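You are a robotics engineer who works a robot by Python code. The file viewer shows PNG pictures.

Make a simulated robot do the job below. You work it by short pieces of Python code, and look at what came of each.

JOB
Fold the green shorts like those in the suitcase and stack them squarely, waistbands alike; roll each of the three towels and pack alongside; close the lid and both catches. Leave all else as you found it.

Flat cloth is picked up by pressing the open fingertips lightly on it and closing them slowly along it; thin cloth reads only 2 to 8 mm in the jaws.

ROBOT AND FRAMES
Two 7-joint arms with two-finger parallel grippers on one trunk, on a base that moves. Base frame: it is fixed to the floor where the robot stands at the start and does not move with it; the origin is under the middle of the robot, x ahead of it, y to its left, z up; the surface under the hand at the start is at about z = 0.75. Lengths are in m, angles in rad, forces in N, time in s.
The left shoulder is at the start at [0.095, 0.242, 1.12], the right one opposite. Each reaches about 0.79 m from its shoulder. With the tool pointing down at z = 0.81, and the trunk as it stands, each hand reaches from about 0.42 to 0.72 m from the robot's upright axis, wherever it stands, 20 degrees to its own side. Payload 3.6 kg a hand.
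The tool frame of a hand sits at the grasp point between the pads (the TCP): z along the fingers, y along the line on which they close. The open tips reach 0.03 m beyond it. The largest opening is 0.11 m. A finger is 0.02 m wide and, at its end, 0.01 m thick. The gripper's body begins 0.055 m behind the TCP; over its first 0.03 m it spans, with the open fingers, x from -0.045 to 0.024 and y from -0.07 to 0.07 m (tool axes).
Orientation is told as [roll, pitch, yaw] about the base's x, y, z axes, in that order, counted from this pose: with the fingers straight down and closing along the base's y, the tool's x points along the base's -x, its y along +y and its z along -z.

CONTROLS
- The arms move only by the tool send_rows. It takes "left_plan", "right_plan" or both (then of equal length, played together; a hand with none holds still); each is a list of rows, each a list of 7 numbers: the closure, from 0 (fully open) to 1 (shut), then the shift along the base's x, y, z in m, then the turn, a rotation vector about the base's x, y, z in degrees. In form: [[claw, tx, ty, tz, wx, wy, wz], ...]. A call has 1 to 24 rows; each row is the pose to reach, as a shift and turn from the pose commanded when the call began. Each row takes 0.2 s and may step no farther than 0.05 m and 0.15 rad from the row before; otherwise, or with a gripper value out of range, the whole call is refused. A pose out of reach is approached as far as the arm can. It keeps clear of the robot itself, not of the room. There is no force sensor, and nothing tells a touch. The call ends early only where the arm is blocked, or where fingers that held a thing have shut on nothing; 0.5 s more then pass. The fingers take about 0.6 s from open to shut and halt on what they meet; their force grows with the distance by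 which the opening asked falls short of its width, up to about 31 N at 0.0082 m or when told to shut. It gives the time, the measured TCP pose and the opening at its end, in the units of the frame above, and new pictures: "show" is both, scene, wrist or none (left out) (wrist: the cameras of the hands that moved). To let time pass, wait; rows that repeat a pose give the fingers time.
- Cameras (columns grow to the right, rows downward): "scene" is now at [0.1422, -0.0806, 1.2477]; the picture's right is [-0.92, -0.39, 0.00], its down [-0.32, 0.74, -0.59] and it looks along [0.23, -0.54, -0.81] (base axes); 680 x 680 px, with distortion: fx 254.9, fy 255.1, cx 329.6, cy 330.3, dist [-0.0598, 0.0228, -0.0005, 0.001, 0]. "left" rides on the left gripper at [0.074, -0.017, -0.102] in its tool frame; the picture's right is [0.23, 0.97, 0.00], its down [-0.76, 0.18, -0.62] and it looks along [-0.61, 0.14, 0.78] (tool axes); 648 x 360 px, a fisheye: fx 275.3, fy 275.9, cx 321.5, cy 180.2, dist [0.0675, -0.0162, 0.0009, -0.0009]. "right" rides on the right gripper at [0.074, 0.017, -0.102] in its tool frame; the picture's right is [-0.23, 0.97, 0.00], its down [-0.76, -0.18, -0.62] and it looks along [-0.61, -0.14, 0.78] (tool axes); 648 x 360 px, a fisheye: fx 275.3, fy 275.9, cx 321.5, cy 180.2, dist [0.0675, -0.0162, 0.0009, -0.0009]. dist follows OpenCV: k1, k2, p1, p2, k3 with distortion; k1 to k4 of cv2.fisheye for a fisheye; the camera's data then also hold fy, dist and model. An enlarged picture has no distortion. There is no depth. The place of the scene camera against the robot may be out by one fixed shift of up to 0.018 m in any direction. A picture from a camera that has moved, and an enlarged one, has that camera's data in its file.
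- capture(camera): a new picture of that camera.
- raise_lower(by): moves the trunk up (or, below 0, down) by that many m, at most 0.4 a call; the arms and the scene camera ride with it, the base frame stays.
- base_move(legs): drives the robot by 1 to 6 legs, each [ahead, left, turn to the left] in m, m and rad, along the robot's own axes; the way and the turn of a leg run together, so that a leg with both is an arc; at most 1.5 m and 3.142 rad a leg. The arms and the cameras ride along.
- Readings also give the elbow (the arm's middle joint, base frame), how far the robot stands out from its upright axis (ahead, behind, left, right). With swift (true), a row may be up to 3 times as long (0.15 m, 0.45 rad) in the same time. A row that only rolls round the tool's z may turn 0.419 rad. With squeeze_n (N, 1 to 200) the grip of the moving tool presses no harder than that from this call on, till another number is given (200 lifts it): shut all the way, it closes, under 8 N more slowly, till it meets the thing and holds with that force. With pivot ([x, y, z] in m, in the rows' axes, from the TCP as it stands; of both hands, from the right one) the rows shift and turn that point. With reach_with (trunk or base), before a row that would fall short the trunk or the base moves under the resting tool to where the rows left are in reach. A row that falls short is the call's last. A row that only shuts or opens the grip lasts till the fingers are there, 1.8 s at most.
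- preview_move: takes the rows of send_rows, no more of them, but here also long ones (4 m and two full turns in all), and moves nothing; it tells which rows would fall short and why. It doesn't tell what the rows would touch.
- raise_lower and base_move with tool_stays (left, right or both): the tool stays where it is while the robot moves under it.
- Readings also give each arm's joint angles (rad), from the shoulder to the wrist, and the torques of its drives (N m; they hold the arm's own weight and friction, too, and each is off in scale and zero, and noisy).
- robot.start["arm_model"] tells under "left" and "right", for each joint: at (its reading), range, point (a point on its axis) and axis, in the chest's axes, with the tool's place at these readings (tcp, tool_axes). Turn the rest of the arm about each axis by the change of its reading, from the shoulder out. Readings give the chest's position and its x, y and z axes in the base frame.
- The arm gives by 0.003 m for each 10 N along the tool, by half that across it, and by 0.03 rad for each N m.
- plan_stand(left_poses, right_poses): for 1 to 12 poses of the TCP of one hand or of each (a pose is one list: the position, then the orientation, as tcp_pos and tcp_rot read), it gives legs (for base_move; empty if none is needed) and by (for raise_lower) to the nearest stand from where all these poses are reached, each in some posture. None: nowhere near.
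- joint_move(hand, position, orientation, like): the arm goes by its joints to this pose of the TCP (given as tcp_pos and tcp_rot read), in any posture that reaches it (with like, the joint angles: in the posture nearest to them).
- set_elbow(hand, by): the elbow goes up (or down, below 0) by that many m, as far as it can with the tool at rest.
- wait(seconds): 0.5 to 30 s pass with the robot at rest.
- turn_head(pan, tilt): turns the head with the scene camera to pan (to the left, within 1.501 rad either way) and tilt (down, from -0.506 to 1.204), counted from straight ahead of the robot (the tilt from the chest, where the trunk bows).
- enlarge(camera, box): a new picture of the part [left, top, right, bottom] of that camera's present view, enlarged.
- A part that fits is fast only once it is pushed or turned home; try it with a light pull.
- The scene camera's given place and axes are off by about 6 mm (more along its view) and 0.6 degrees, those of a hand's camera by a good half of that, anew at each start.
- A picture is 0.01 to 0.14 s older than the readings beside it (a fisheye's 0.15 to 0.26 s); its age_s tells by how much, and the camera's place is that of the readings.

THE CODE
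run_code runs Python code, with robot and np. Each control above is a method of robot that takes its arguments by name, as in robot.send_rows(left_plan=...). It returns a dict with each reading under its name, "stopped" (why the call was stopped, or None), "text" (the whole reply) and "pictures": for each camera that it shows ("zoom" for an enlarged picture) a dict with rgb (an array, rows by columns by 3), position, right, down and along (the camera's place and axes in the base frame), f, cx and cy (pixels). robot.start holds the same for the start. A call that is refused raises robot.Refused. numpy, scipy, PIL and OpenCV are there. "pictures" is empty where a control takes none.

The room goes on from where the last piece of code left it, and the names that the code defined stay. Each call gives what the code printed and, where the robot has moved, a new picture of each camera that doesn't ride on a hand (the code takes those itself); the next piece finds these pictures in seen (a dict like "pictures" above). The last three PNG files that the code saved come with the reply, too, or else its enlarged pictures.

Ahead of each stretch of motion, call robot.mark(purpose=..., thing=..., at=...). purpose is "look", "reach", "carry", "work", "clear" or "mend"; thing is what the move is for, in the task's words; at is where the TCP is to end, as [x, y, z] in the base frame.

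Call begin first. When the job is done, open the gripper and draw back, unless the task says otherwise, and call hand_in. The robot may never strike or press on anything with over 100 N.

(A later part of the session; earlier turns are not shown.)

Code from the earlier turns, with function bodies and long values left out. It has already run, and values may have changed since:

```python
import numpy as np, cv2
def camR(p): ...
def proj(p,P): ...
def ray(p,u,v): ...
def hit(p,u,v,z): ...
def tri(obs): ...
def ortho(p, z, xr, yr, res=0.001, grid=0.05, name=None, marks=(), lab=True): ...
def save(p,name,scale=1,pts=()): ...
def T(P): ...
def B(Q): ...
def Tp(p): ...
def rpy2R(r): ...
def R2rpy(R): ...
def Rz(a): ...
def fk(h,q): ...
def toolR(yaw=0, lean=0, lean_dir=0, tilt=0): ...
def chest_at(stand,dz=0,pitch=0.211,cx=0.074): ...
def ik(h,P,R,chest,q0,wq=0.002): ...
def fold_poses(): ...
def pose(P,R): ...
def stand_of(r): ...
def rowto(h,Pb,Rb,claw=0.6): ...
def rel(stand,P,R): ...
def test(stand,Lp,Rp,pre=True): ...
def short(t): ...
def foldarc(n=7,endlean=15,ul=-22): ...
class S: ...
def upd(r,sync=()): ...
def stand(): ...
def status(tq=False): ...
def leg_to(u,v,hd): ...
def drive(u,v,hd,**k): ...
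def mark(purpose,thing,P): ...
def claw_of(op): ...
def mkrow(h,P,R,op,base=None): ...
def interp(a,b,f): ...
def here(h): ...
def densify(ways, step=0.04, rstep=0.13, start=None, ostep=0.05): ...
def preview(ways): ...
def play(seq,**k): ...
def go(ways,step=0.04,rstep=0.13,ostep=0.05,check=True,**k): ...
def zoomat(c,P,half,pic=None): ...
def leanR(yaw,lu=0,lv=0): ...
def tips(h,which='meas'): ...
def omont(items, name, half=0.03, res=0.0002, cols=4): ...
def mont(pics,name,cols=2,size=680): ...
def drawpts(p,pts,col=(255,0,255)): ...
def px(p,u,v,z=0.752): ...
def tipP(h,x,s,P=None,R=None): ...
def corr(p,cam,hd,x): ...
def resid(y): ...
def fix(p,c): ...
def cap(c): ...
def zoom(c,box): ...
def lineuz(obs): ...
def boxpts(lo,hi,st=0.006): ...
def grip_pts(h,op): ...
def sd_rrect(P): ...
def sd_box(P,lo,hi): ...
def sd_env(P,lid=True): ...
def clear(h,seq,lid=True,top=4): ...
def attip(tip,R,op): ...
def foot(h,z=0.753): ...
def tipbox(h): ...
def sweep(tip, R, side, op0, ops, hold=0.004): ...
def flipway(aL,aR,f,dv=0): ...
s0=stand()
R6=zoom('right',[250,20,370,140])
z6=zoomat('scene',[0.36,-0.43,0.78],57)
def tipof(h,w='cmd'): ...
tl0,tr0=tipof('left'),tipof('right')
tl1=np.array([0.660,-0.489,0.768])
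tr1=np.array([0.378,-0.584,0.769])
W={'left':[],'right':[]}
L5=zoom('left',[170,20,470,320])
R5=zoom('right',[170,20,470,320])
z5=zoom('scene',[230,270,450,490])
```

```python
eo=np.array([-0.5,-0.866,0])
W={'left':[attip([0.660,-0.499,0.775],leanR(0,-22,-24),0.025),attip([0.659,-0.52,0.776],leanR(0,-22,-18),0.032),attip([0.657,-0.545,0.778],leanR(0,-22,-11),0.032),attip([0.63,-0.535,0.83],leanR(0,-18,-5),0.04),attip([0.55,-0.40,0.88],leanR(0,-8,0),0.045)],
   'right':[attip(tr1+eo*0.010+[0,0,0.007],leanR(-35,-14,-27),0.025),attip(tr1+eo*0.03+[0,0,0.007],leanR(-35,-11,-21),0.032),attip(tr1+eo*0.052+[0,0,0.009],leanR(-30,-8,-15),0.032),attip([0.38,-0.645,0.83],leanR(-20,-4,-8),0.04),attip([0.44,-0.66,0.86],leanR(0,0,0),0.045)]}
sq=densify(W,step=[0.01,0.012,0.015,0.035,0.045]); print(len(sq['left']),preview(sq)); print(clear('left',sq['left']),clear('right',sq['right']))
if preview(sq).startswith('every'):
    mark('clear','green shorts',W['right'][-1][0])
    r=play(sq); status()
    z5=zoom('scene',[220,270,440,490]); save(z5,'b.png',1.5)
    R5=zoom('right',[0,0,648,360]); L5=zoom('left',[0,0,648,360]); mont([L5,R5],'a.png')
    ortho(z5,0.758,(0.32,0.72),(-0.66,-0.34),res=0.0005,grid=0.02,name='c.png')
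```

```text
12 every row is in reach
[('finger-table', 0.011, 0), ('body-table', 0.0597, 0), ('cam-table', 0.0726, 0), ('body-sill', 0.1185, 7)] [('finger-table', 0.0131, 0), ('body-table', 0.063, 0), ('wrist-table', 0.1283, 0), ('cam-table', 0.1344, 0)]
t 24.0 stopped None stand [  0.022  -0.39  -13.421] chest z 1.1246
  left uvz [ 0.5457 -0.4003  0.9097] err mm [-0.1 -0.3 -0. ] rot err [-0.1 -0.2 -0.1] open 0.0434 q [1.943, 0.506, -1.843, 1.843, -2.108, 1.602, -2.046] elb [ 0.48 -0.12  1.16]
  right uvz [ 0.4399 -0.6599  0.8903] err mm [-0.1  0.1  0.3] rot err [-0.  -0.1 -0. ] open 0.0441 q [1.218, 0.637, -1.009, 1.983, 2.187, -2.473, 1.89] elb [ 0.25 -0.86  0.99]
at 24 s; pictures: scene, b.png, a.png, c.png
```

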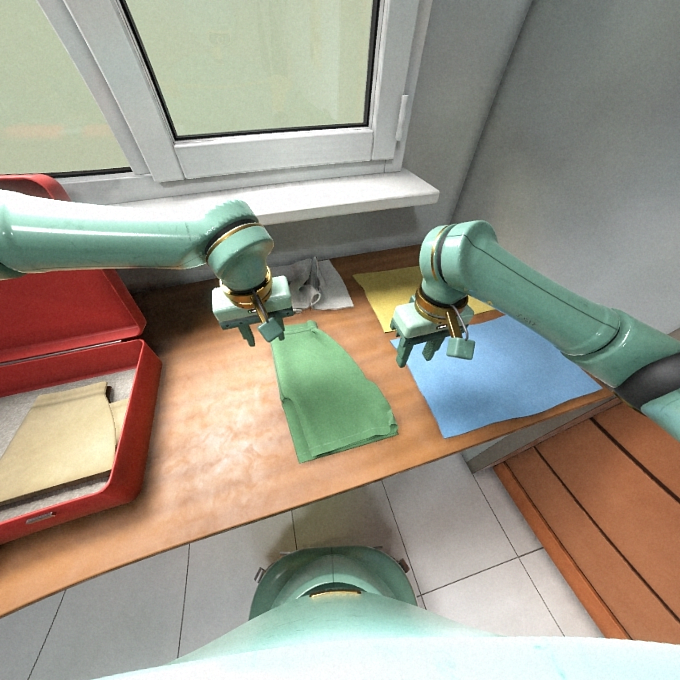

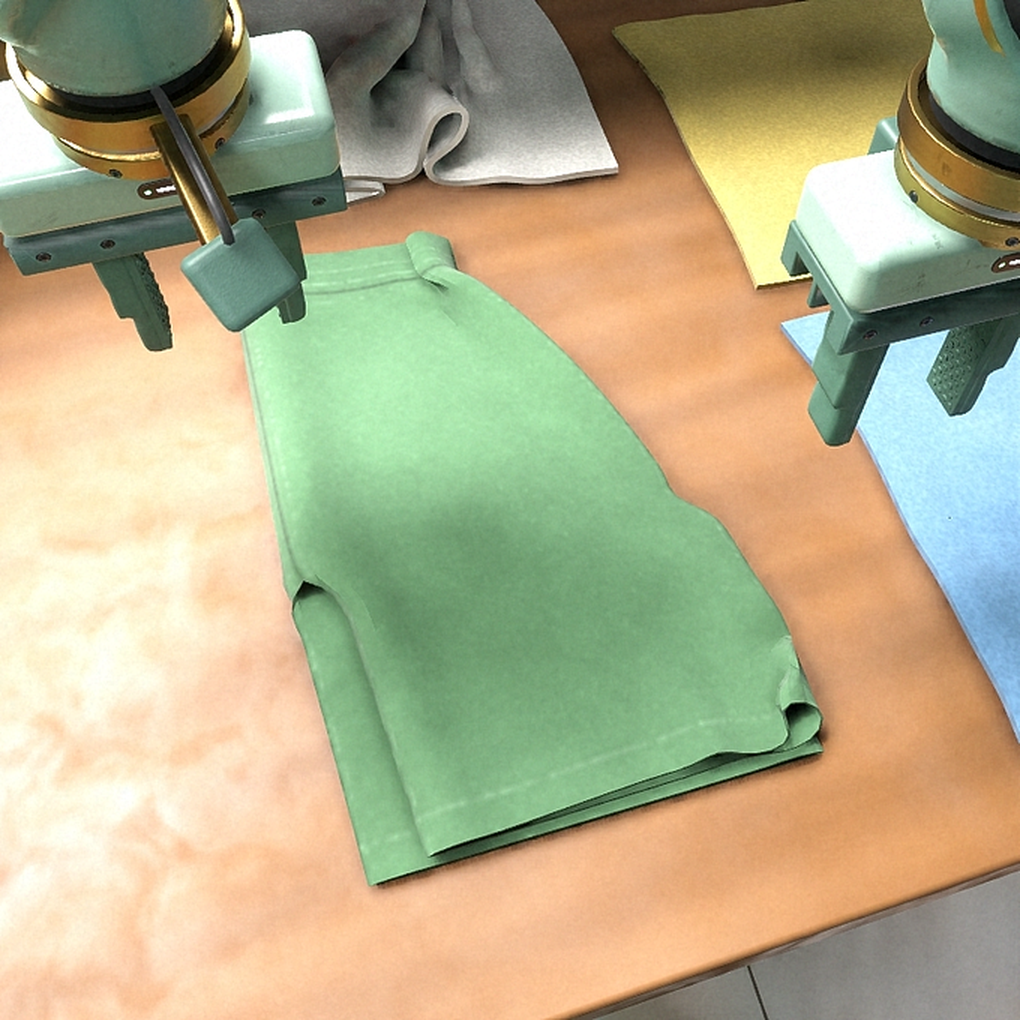

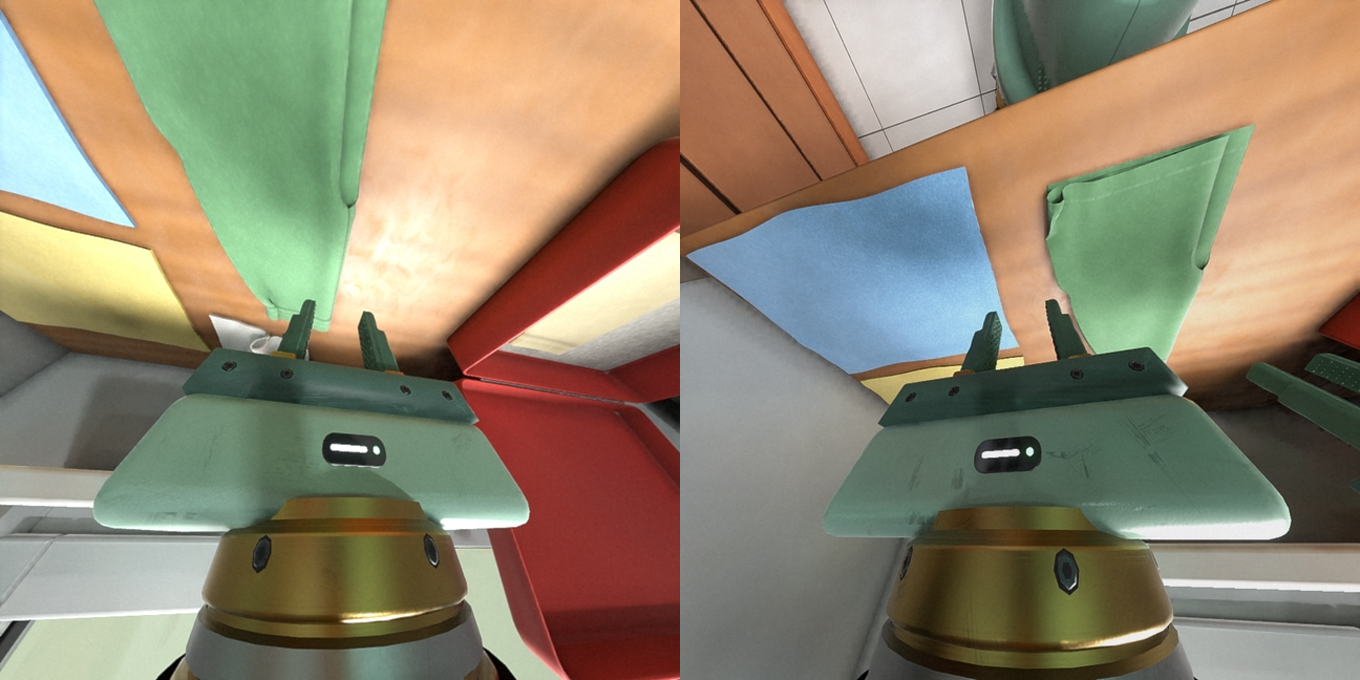

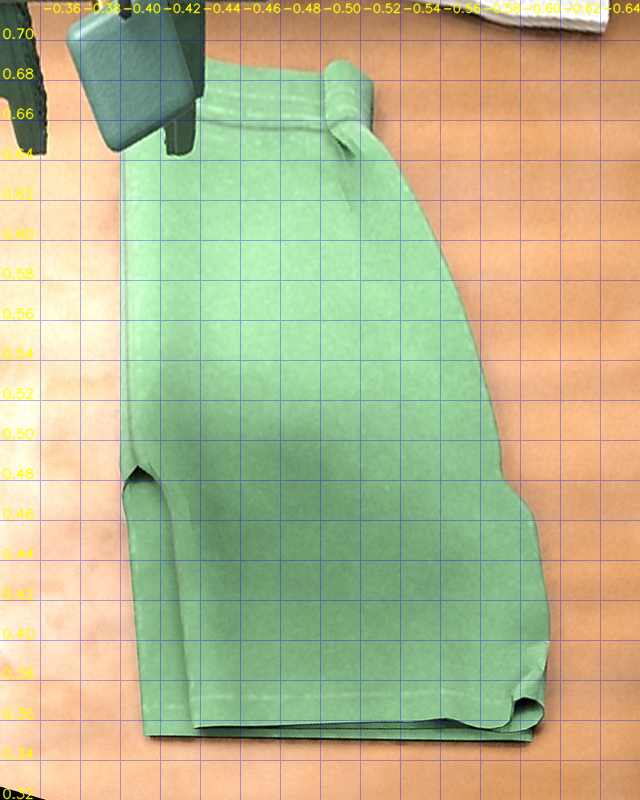

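```python
Rc=cap('right'); Lc=cap('left')
a=zoomat('right',[0.46,-0.59,0.757],70,Rc); b=zoomat('left',[0.50,-0.41,0.757],70,Lc)
c=zoomat('scene',[0.66,-0.50,0.757],30); d=zoomat('scene',[0.38,-0.585,0.757],30)
mont([a,b,c,d],'a.png')
omont([(a,(0.47,-0.59,0.757),'R'),(z5,(0.47,-0.59,0.757),'S'),(L5,(0.47,-0.59,0.757),'L'),(R5,(0.49,-0.41,0.757),'R'),(z5,(0.49,-0.41,0.757),'S'),(b,(0.49,-0.41,0.757),'L')],'b.png',half=0.04,cols=3)
```

```text
at 24 s; pictures: a.png, b.png
```

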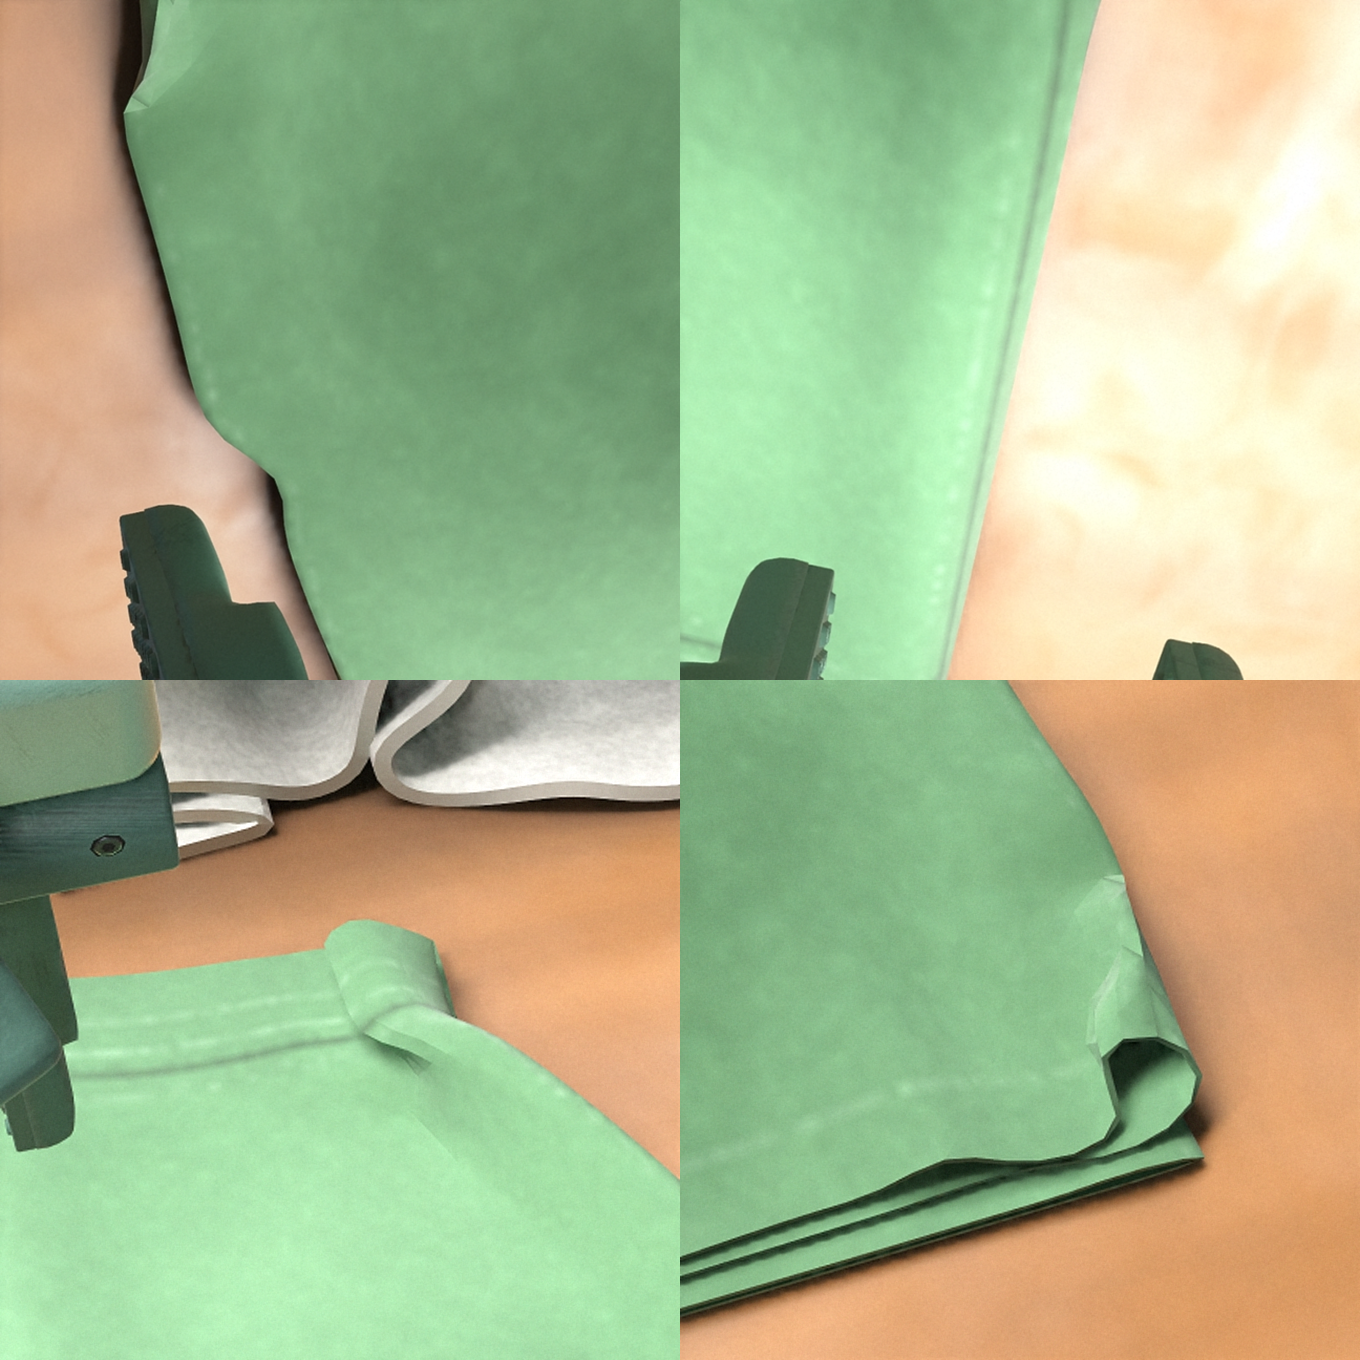

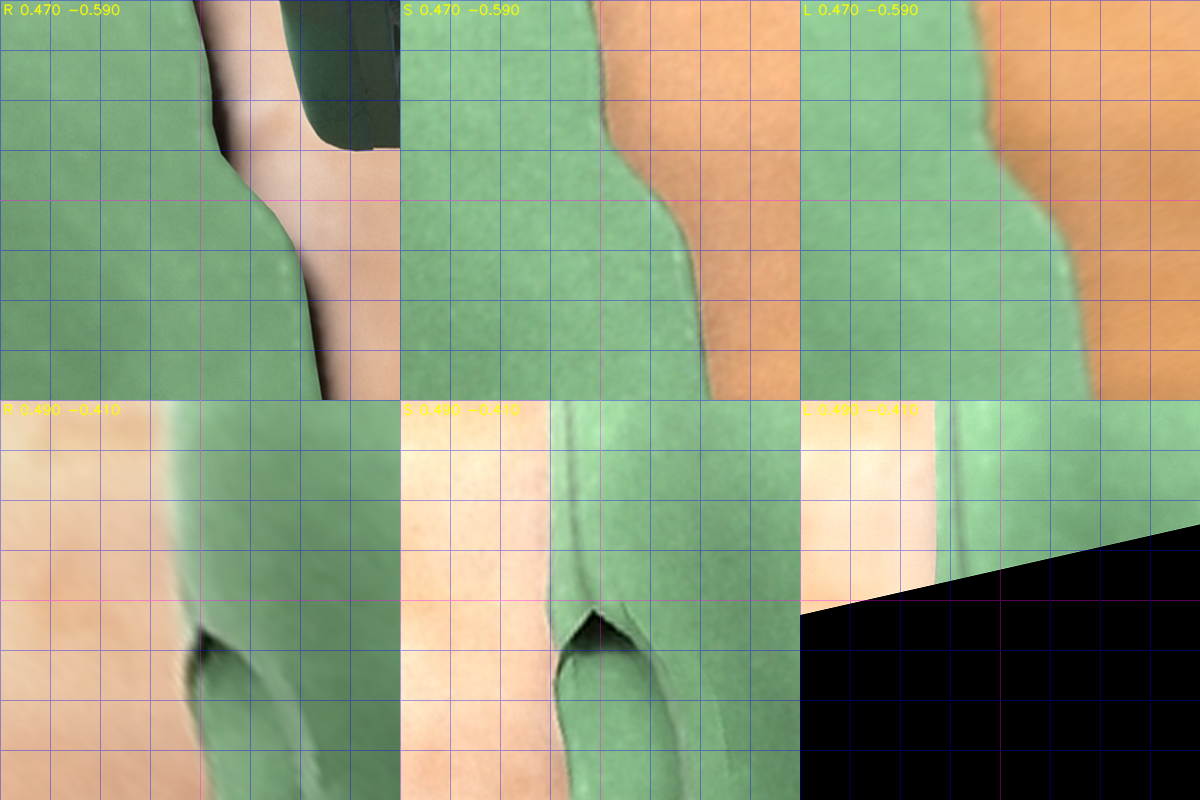

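```python
OP=0.05
def pair(u,vL,vR,z,lu,op,out=8):
    return attip([u,vL,z],leanR(90,lu,out),op),attip([u,vR,z],leanR(90,lu,-out),op)
vL,vR=-0.425,-0.576
for out in(5,8,11):
    ws_=[pair(0.49,vL,vR,0.80,0,OP,out),pair(0.49,vL,vR,0.755,0,OP,out),pair(0.49,vL,vR,0.85,-5,0,out),pair(0.51,vL,vR,0.95,-18,0,out),pair(0.55,vL,vR,1.05,-28,0,out),pair(0.63,vL,vR,1.05,-28,0,out),pair(0.635,vL,vR,0.98,-28,0,out),pair(0.53,vL,vR,0.89,-26,0,out),pair(0.425,vL,vR,0.79,-24,0,out)]
    W={'left':[attip([0.52,-0.38,0.86],leanR(50,-4,6),OP)]+[w[0] for w in ws_],'right':[attip([0.47,-0.63,0.84],leanR(50,0,-6),OP)]+[w[1] for w in ws_]}
    print(out,preview(W))
    A=np.vstack(list(grip_pts('left',OP).values()))@ws_[1][0][1].T+ws_[1][0][0]; Bp=np.vstack(list(grip_pts('right',OP).values()))@ws_[1][1][1].T+ws_[1][1][0]
    from scipy.spatial import cKDTree
    print(cKDTree(A).query(Bp)[0].min())
```

```text
5 every row is in reach
0.02569608630053161
8 every row is in reach
0.03995646866819793
11 every row is in reach
0.05452763140571643
at 24 s; pictures: scene
```

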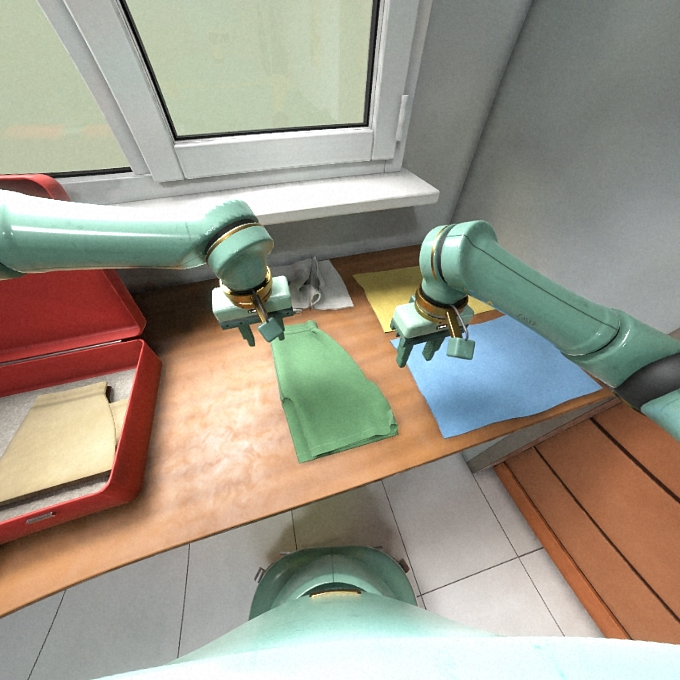

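```python
vL,vR,out=-0.424,-0.571,5
w1=pair(0.49,vL,vR,0.785,0,OP,out); w2=pair(0.49,vL,vR,0.760,0,OP,out); w3=pair(0.49,vL,vR,0.7525,0,OP,out)
W={'left':[attip([0.515,-0.40,0.835],leanR(55,-3,5),OP),w1[0],w2[0],w3[0]],'right':[attip([0.475,-0.61,0.825],leanR(55,0,-5),OP),w1[1],w2[1],w3[1]]}
mark('reach','green shorts',w3[1][0])
r=go(W,step=[0.04,0.04,0.015,0.005],rstep=0.145); status(True)
L5=zoom('left',[220,70,420,270]); R5=zoom('right',[220,70,420,270]); mont([L5,R5],'a.png')
```

```text
t 27.7 stopped None stand [  0.022  -0.39  -13.421] chest z 1.1247
  left uvz [ 0.4899 -0.4205  0.7829] err mm [-0.1  0.9  0.5] rot err [ 0.1 -0.2 -0.1] open 0.0495 q [1.461, 0.492, -1.658, 1.817, -2.381, 1.581, -0.445] elb [ 0.47 -0.12  1.03]
     tq [14.28, -0.16, 6.27, 0.88, 0.08, -0.02, 0.01]
  right uvz [ 0.4904 -0.5728  0.7845] err mm [0.4 0.8 2.1] rot err [0.1 0.1 0.2] open 0.0502 q [0.911, 0.239, -0.84, 1.63, 1.655, -2.37, 0.003] elb [ 0.26 -0.75  0.9 ]
     tq [10.63, -1.64, 2.99, 3.71, -0.27, 0.11, -0.07]
at 28 s; pictures: scene, a.png
```

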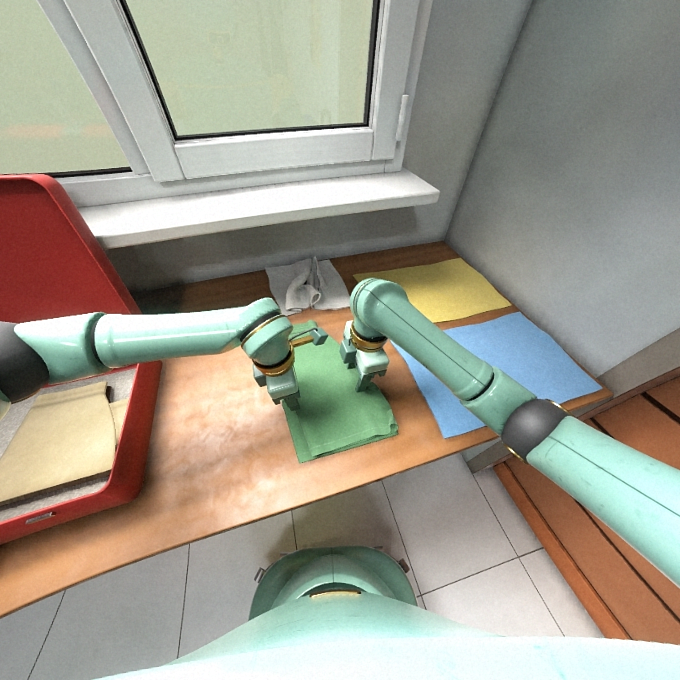

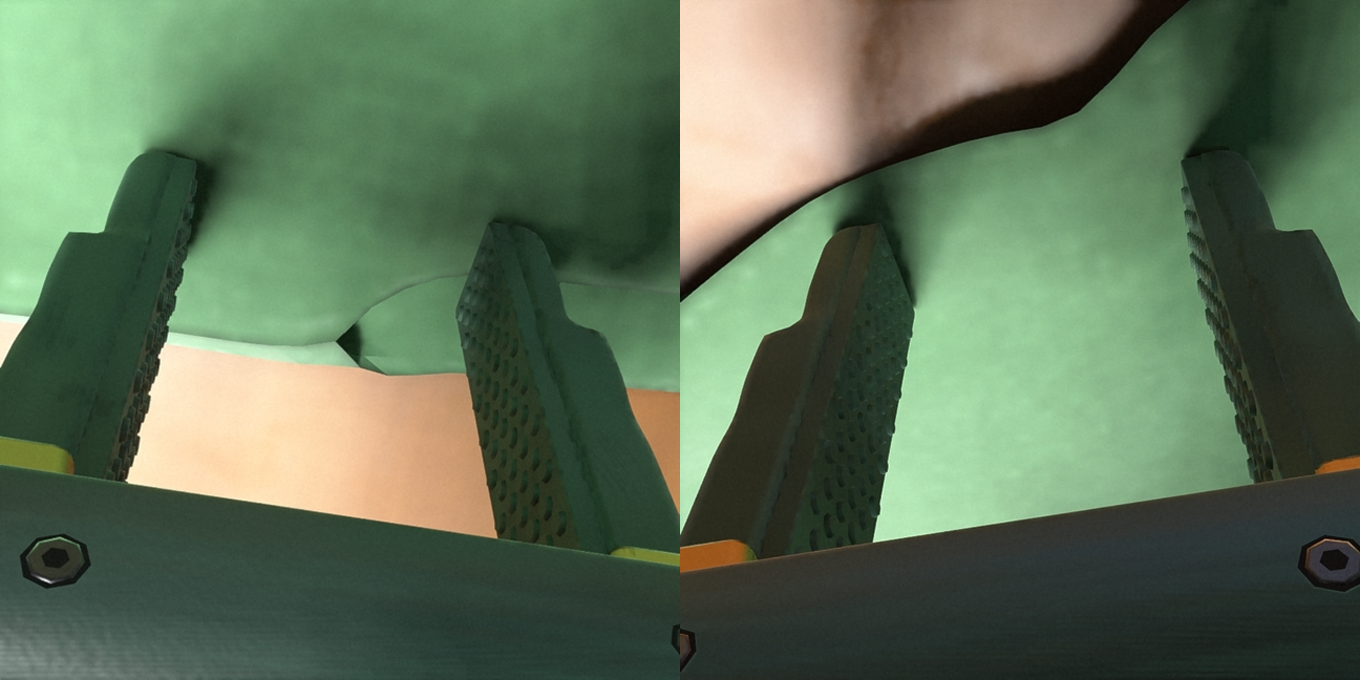

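```python
def pr(op): return attip([0.49,vL,0.750],leanR(90,0,out),op),attip([0.49,vR,0.752],leanR(90,0,-out),op)
mark('work','green shorts',pr(0)[1][0])
ops=[0.05,0.05,0.044,0.038,0.032,0.026]
r=play({'left':[pr(o)[0] for o in ops],'right':[pr(o)[1] for o in ops]}); status(True)
L5=zoom('left',[220,70,420,270]); R5=zoom('right',[220,70,420,270]); 
mont([L5,R5,zoomat('scene',[0.48,-0.42,0.76],35),zoomat('scene',[0.48,-0.57,0.76],35)],'a.png')
```

```text
t 29.6 stopped None stand [  0.022  -0.39  -13.421] chest z 1.1246
  left uvz [ 0.4902 -0.421   0.7818] err mm [0.2 0.4 1.9] rot err [ 0.1 -0.6 -0.2] open 0.025 q [1.461, 0.489, -1.663, 1.817, -2.391, 1.581, -0.438] elb [ 0.47 -0.12  1.03]
     tq [11.82, -0.76, 4.85, 0.45, 0.37, -0.01, 0.02]
  right uvz [ 0.4904 -0.5723  0.7847] err mm [0.4 1.4 2.8] rot err [ 0.1 -0.1 -0. ] open 0.0256 q [0.913, 0.239, -0.841, 1.632, 1.653, -2.367, 0.007] elb [ 0.26 -0.75  0.9 ]
     tq [10.48, -0.72, 3.21, 3.47, -0.31, -0.37, -0.07]
at 30 s; pictures: scene, a.png
```

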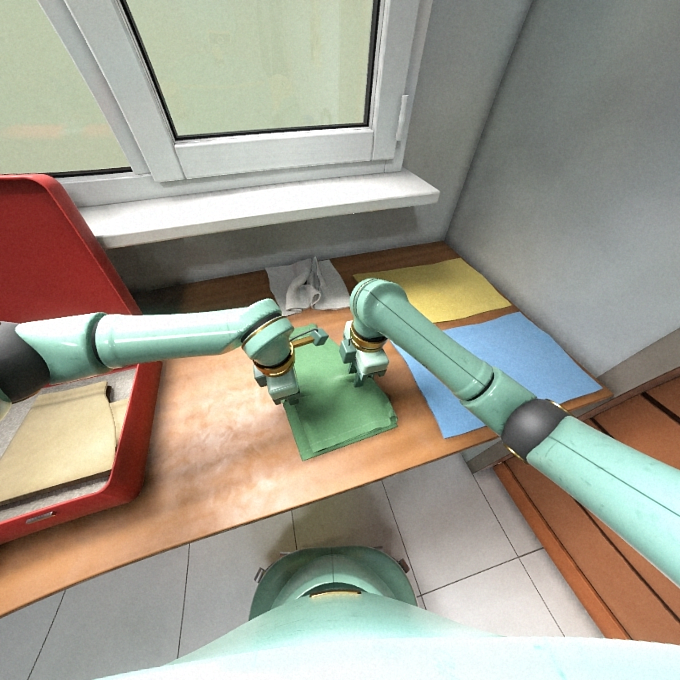

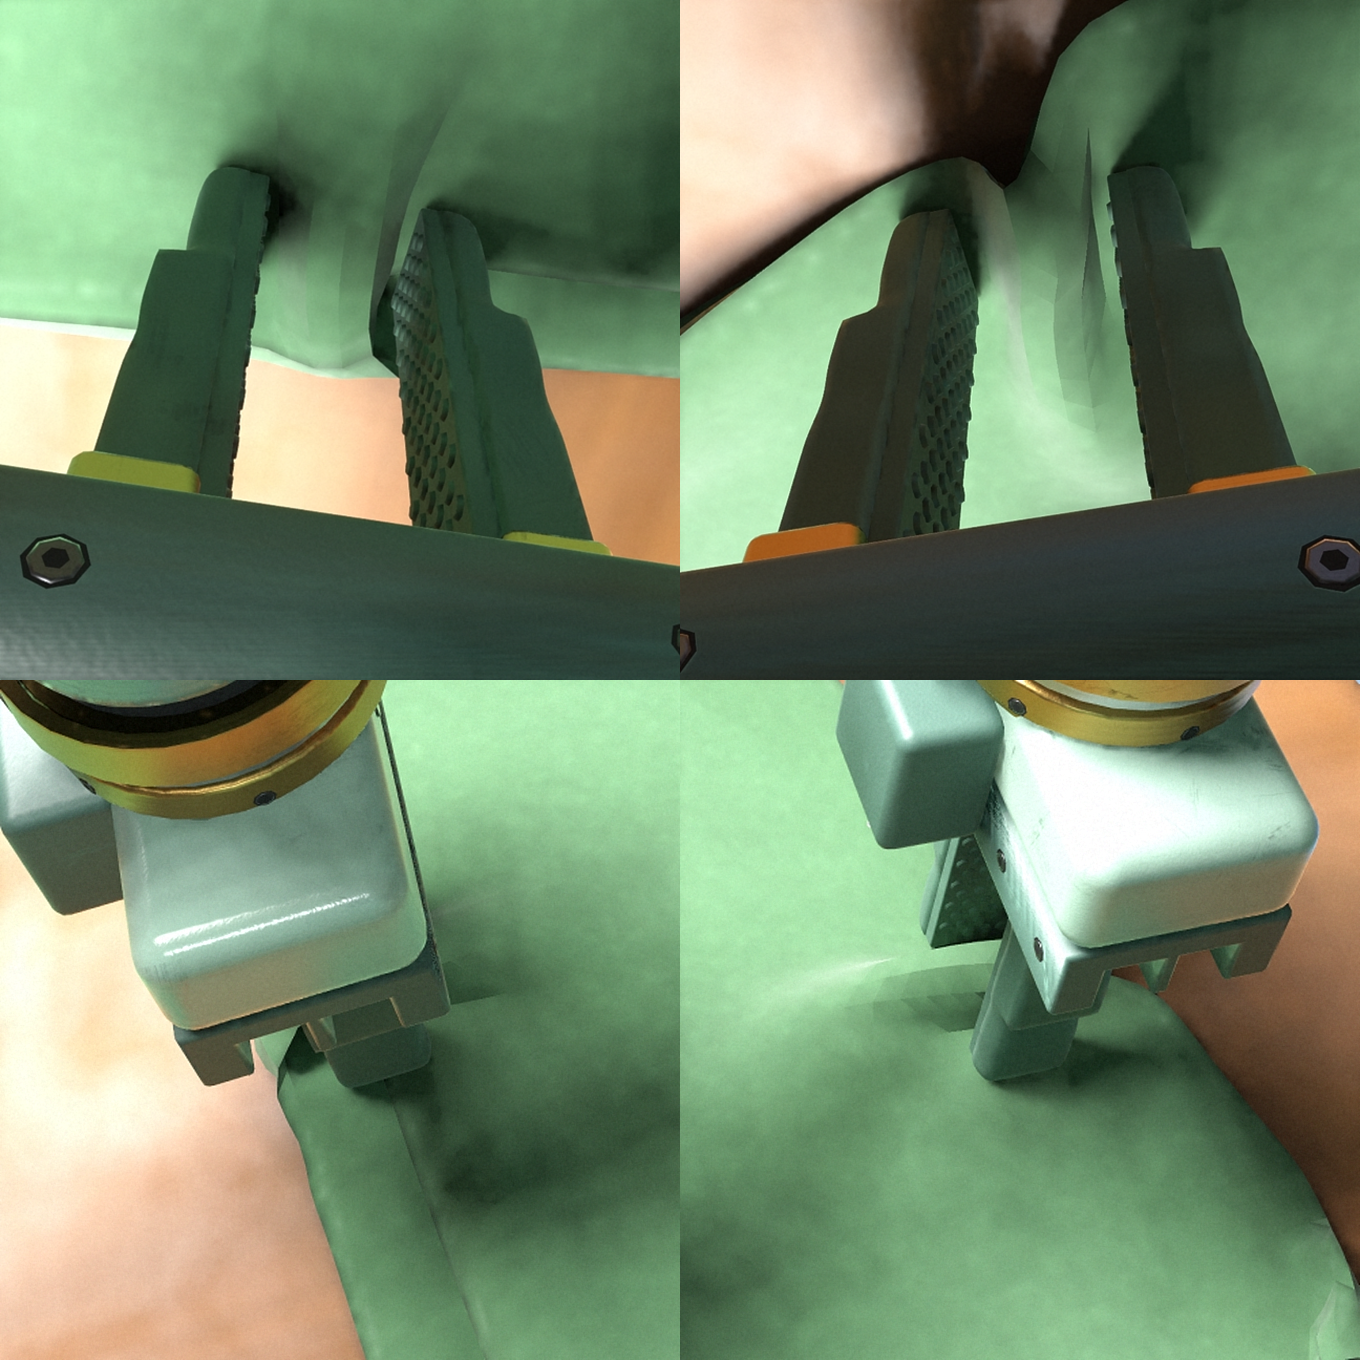

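```python
z6=zoom('scene',[280,360,410,490]); ortho(z6,0.758,(0.32,0.50),(-0.66,-0.38),res=0.00025,grid=0.02,name='c.png')
R6=zoom('right',[0,0,648,360]); R7=zoom('right',[250,60,360,170]); mont([R6,R7],'a.png')
```

```text
at 30 s; pictures: c.png, a.png
```

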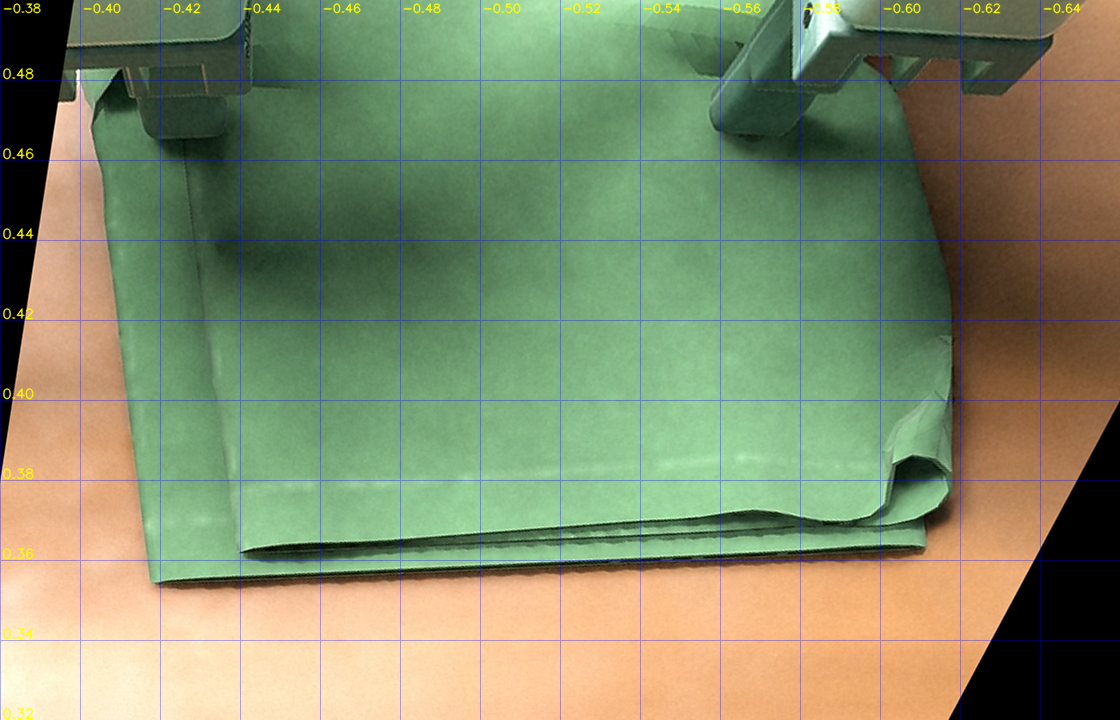

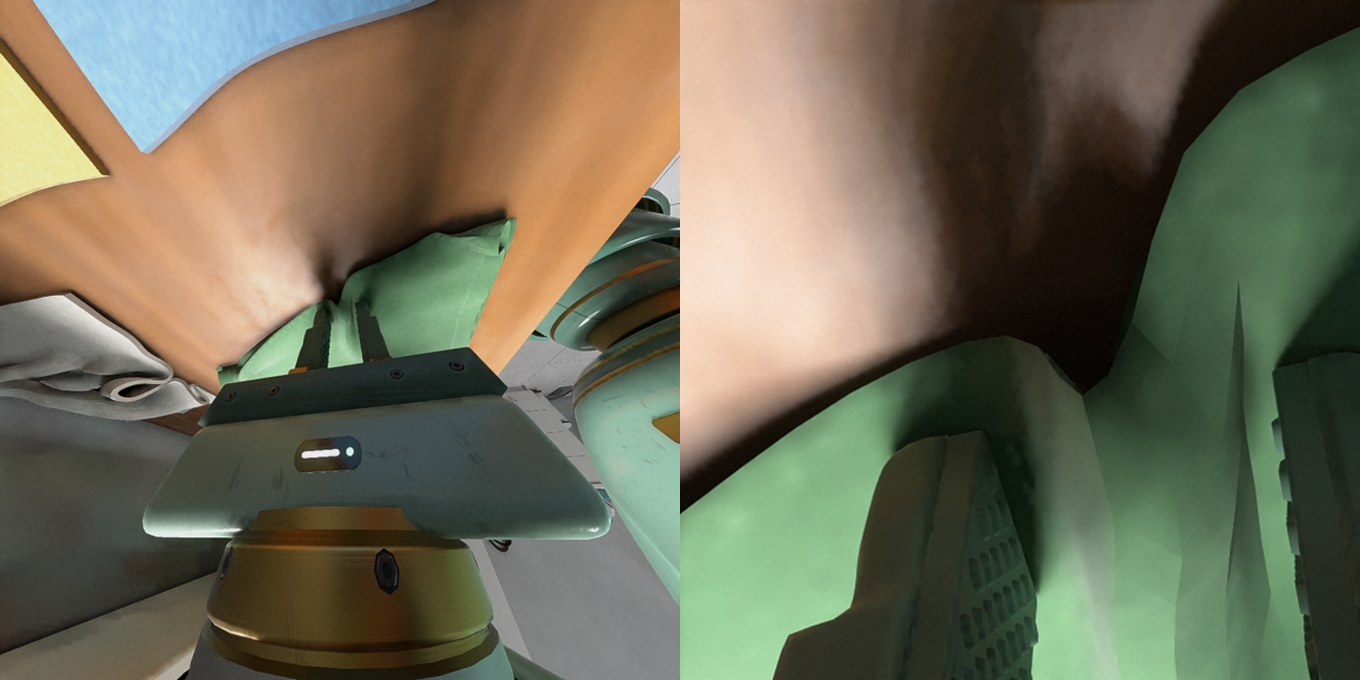

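```python
def pr(op): return attip([0.49,vL,0.748],leanR(90,0,out),op),attip([0.49,vR,0.752],leanR(90,0,-out),op)
ops=[0.026,0.021,0.016,0.0,0.0]
r=play({'left':[pr(o)[0] for o in ops],'right':[pr(o)[1] for o in ops]}); status(True)
L5=zoom('left',[240,90,400,250]); R5=zoom('right',[240,90,400,250]); 
mont([L5,R5,zoomat('scene',[0.48,-0.42,0.76],35),zoomat('scene',[0.48,-0.57,0.76],35)],'a.png')
z6=zoom('scene',[280,360,410,490]); ortho(z6,0.758,(0.32,0.50),(-0.66,-0.38),res=0.0004,grid=0.02,name='c.png')
```

```text
t 31.7 stopped None stand [  0.022  -0.39  -13.421] chest z 1.1247
  left uvz [ 0.4908 -0.4213  0.7818] err mm [0.8 0.1 3.9] rot err [-0.3 -0.5  0. ] open 0.005 q [1.456, 0.494, -1.658, 1.815, -2.386, 1.573, -0.44] elb [ 0.47 -0.12  1.03]
     tq [10.67, 0.54, 3.75, -0.41, 0.12, 0.2, -0.02]
  right uvz [ 0.4899 -0.5722  0.7853] err mm [-0.1  1.4  3.4] rot err [ 0.2 -0.4  0.2] open 0.007 q [0.909, 0.241, -0.84, 1.637, 1.648, -2.363, 0.0] elb [ 0.26 -0.75  0.9 ]
     tq [8.66, 0.17, 2.39, 3.28, -0.1, -0.29, -0.02]
at 32 s; pictures: scene, a.png, c.png
```

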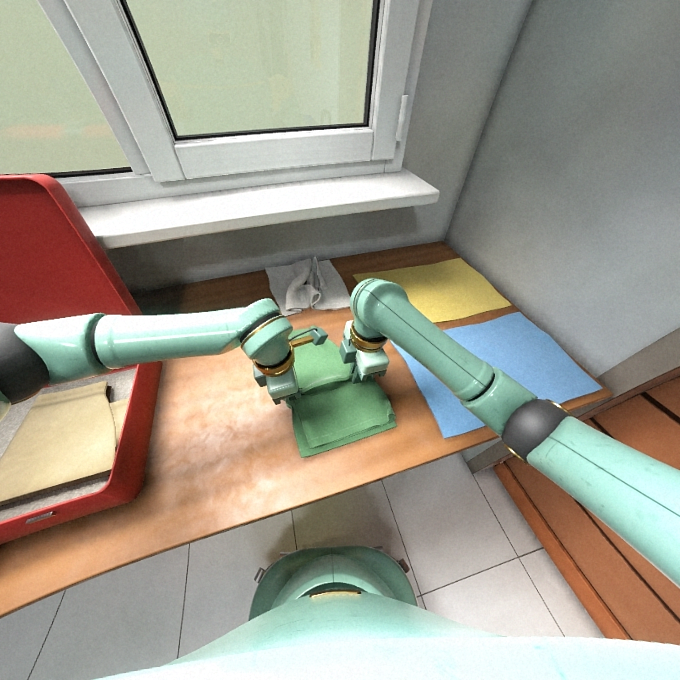

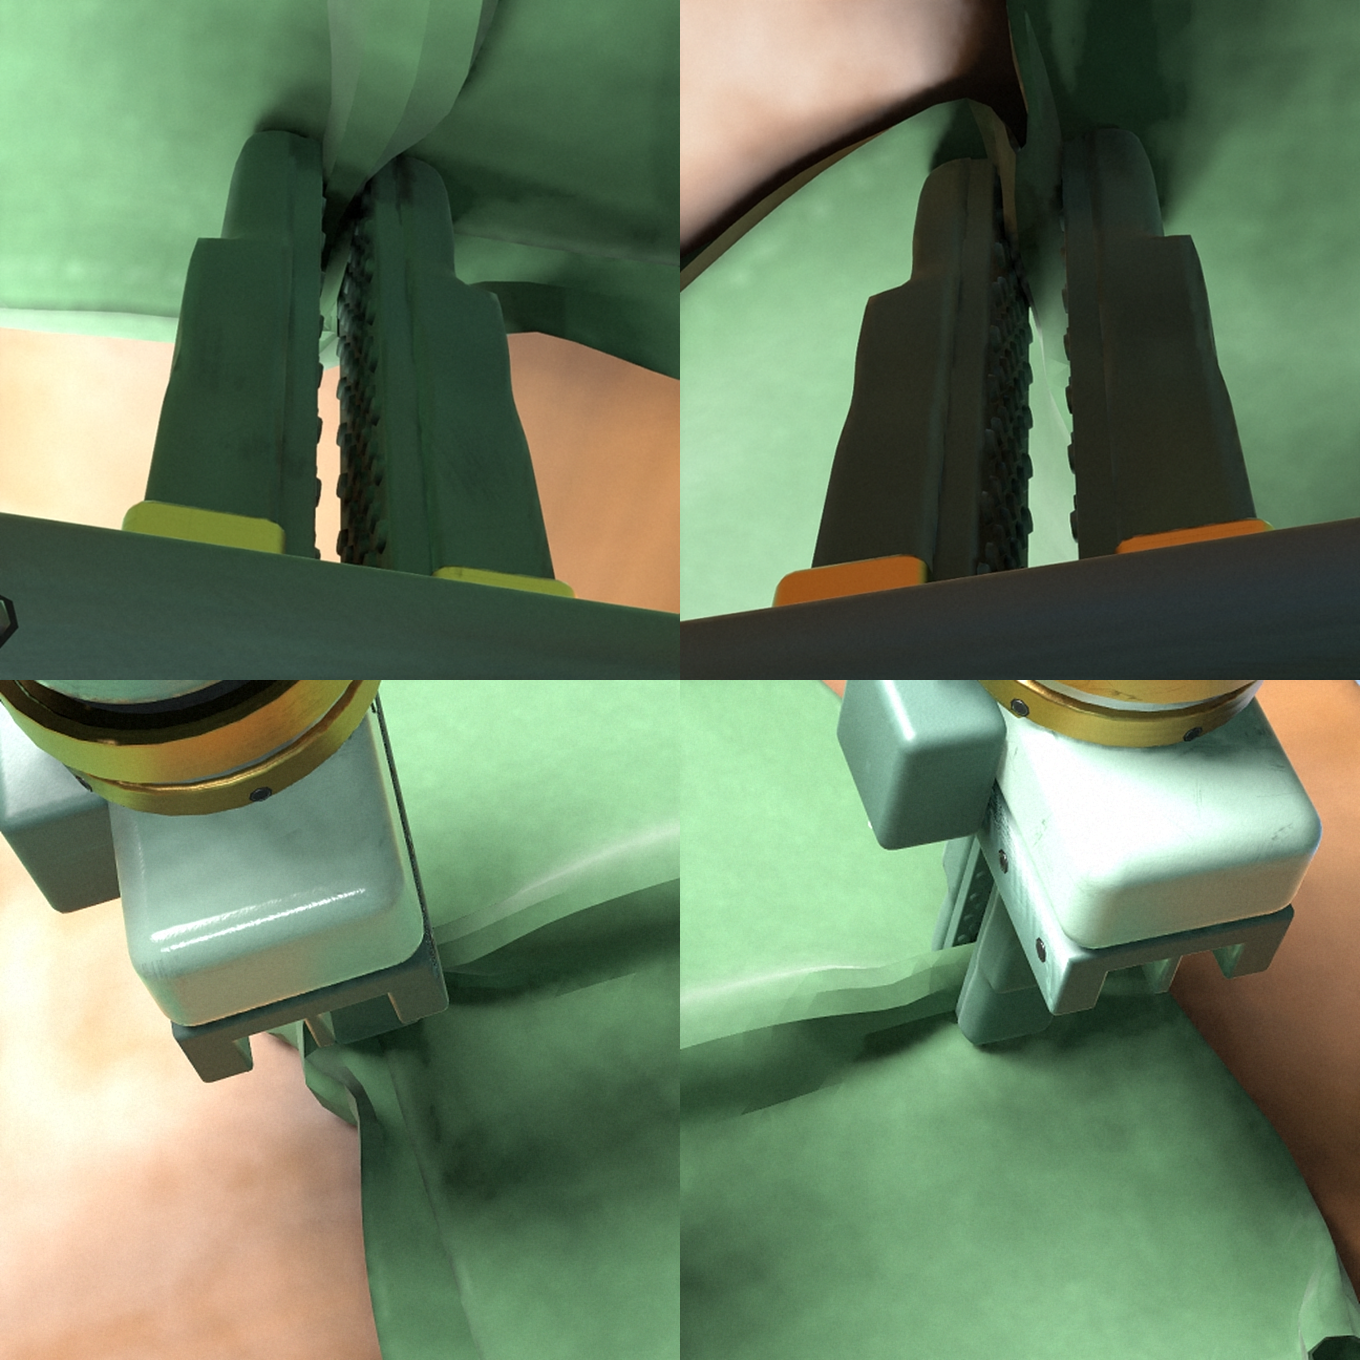

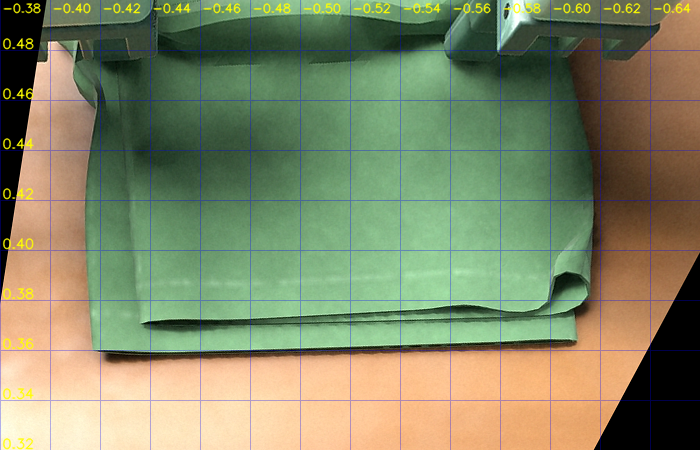

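```python
mark('carry','green shorts',[0.425,-0.09,0.82])
ws_=[pair(0.49,vL,vR,0.762,0,0,out),pair(0.492,vL,vR,0.80,-2,0,out),pair(0.495,vL,vR,0.83,-5,0,out)]
r=go({'left':[w[0] for w in ws_],'right':[w[1] for w in ws_]},step=[0.008,0.02,0.02]); status()
L5=zoom('left',[170,20,470,320]); R5=zoom('right',[170,20,470,320]); mont([L5,R5],'a.png')
z6=zoom('scene',[250,310,420,480]); save(z6,'b.png',1.5)
```

```text
t 34.1 stopped None stand [  0.022  -0.39  -13.421] chest z 1.1238
  left uvz [ 0.4924 -0.4206  0.8598] err mm [0.  0.8 0. ] rot err [0.1 0.2 0.1] open 0.0049 q [1.625, 0.517, -1.623, 1.958, -2.365, 1.714, -0.4] elb [ 0.48 -0.12  1.07]
  right uvz [ 0.4925 -0.5725  0.86  ] err mm [0.1 1.1 0.2] rot err [0.2 0.1 0.2] open 0.0068 q [1.068, 0.307, -0.888, 1.789, 1.88, -2.47, 0.236] elb [ 0.28 -0.77  0.94]
at 34 s; pictures: scene, a.png, b.png
```

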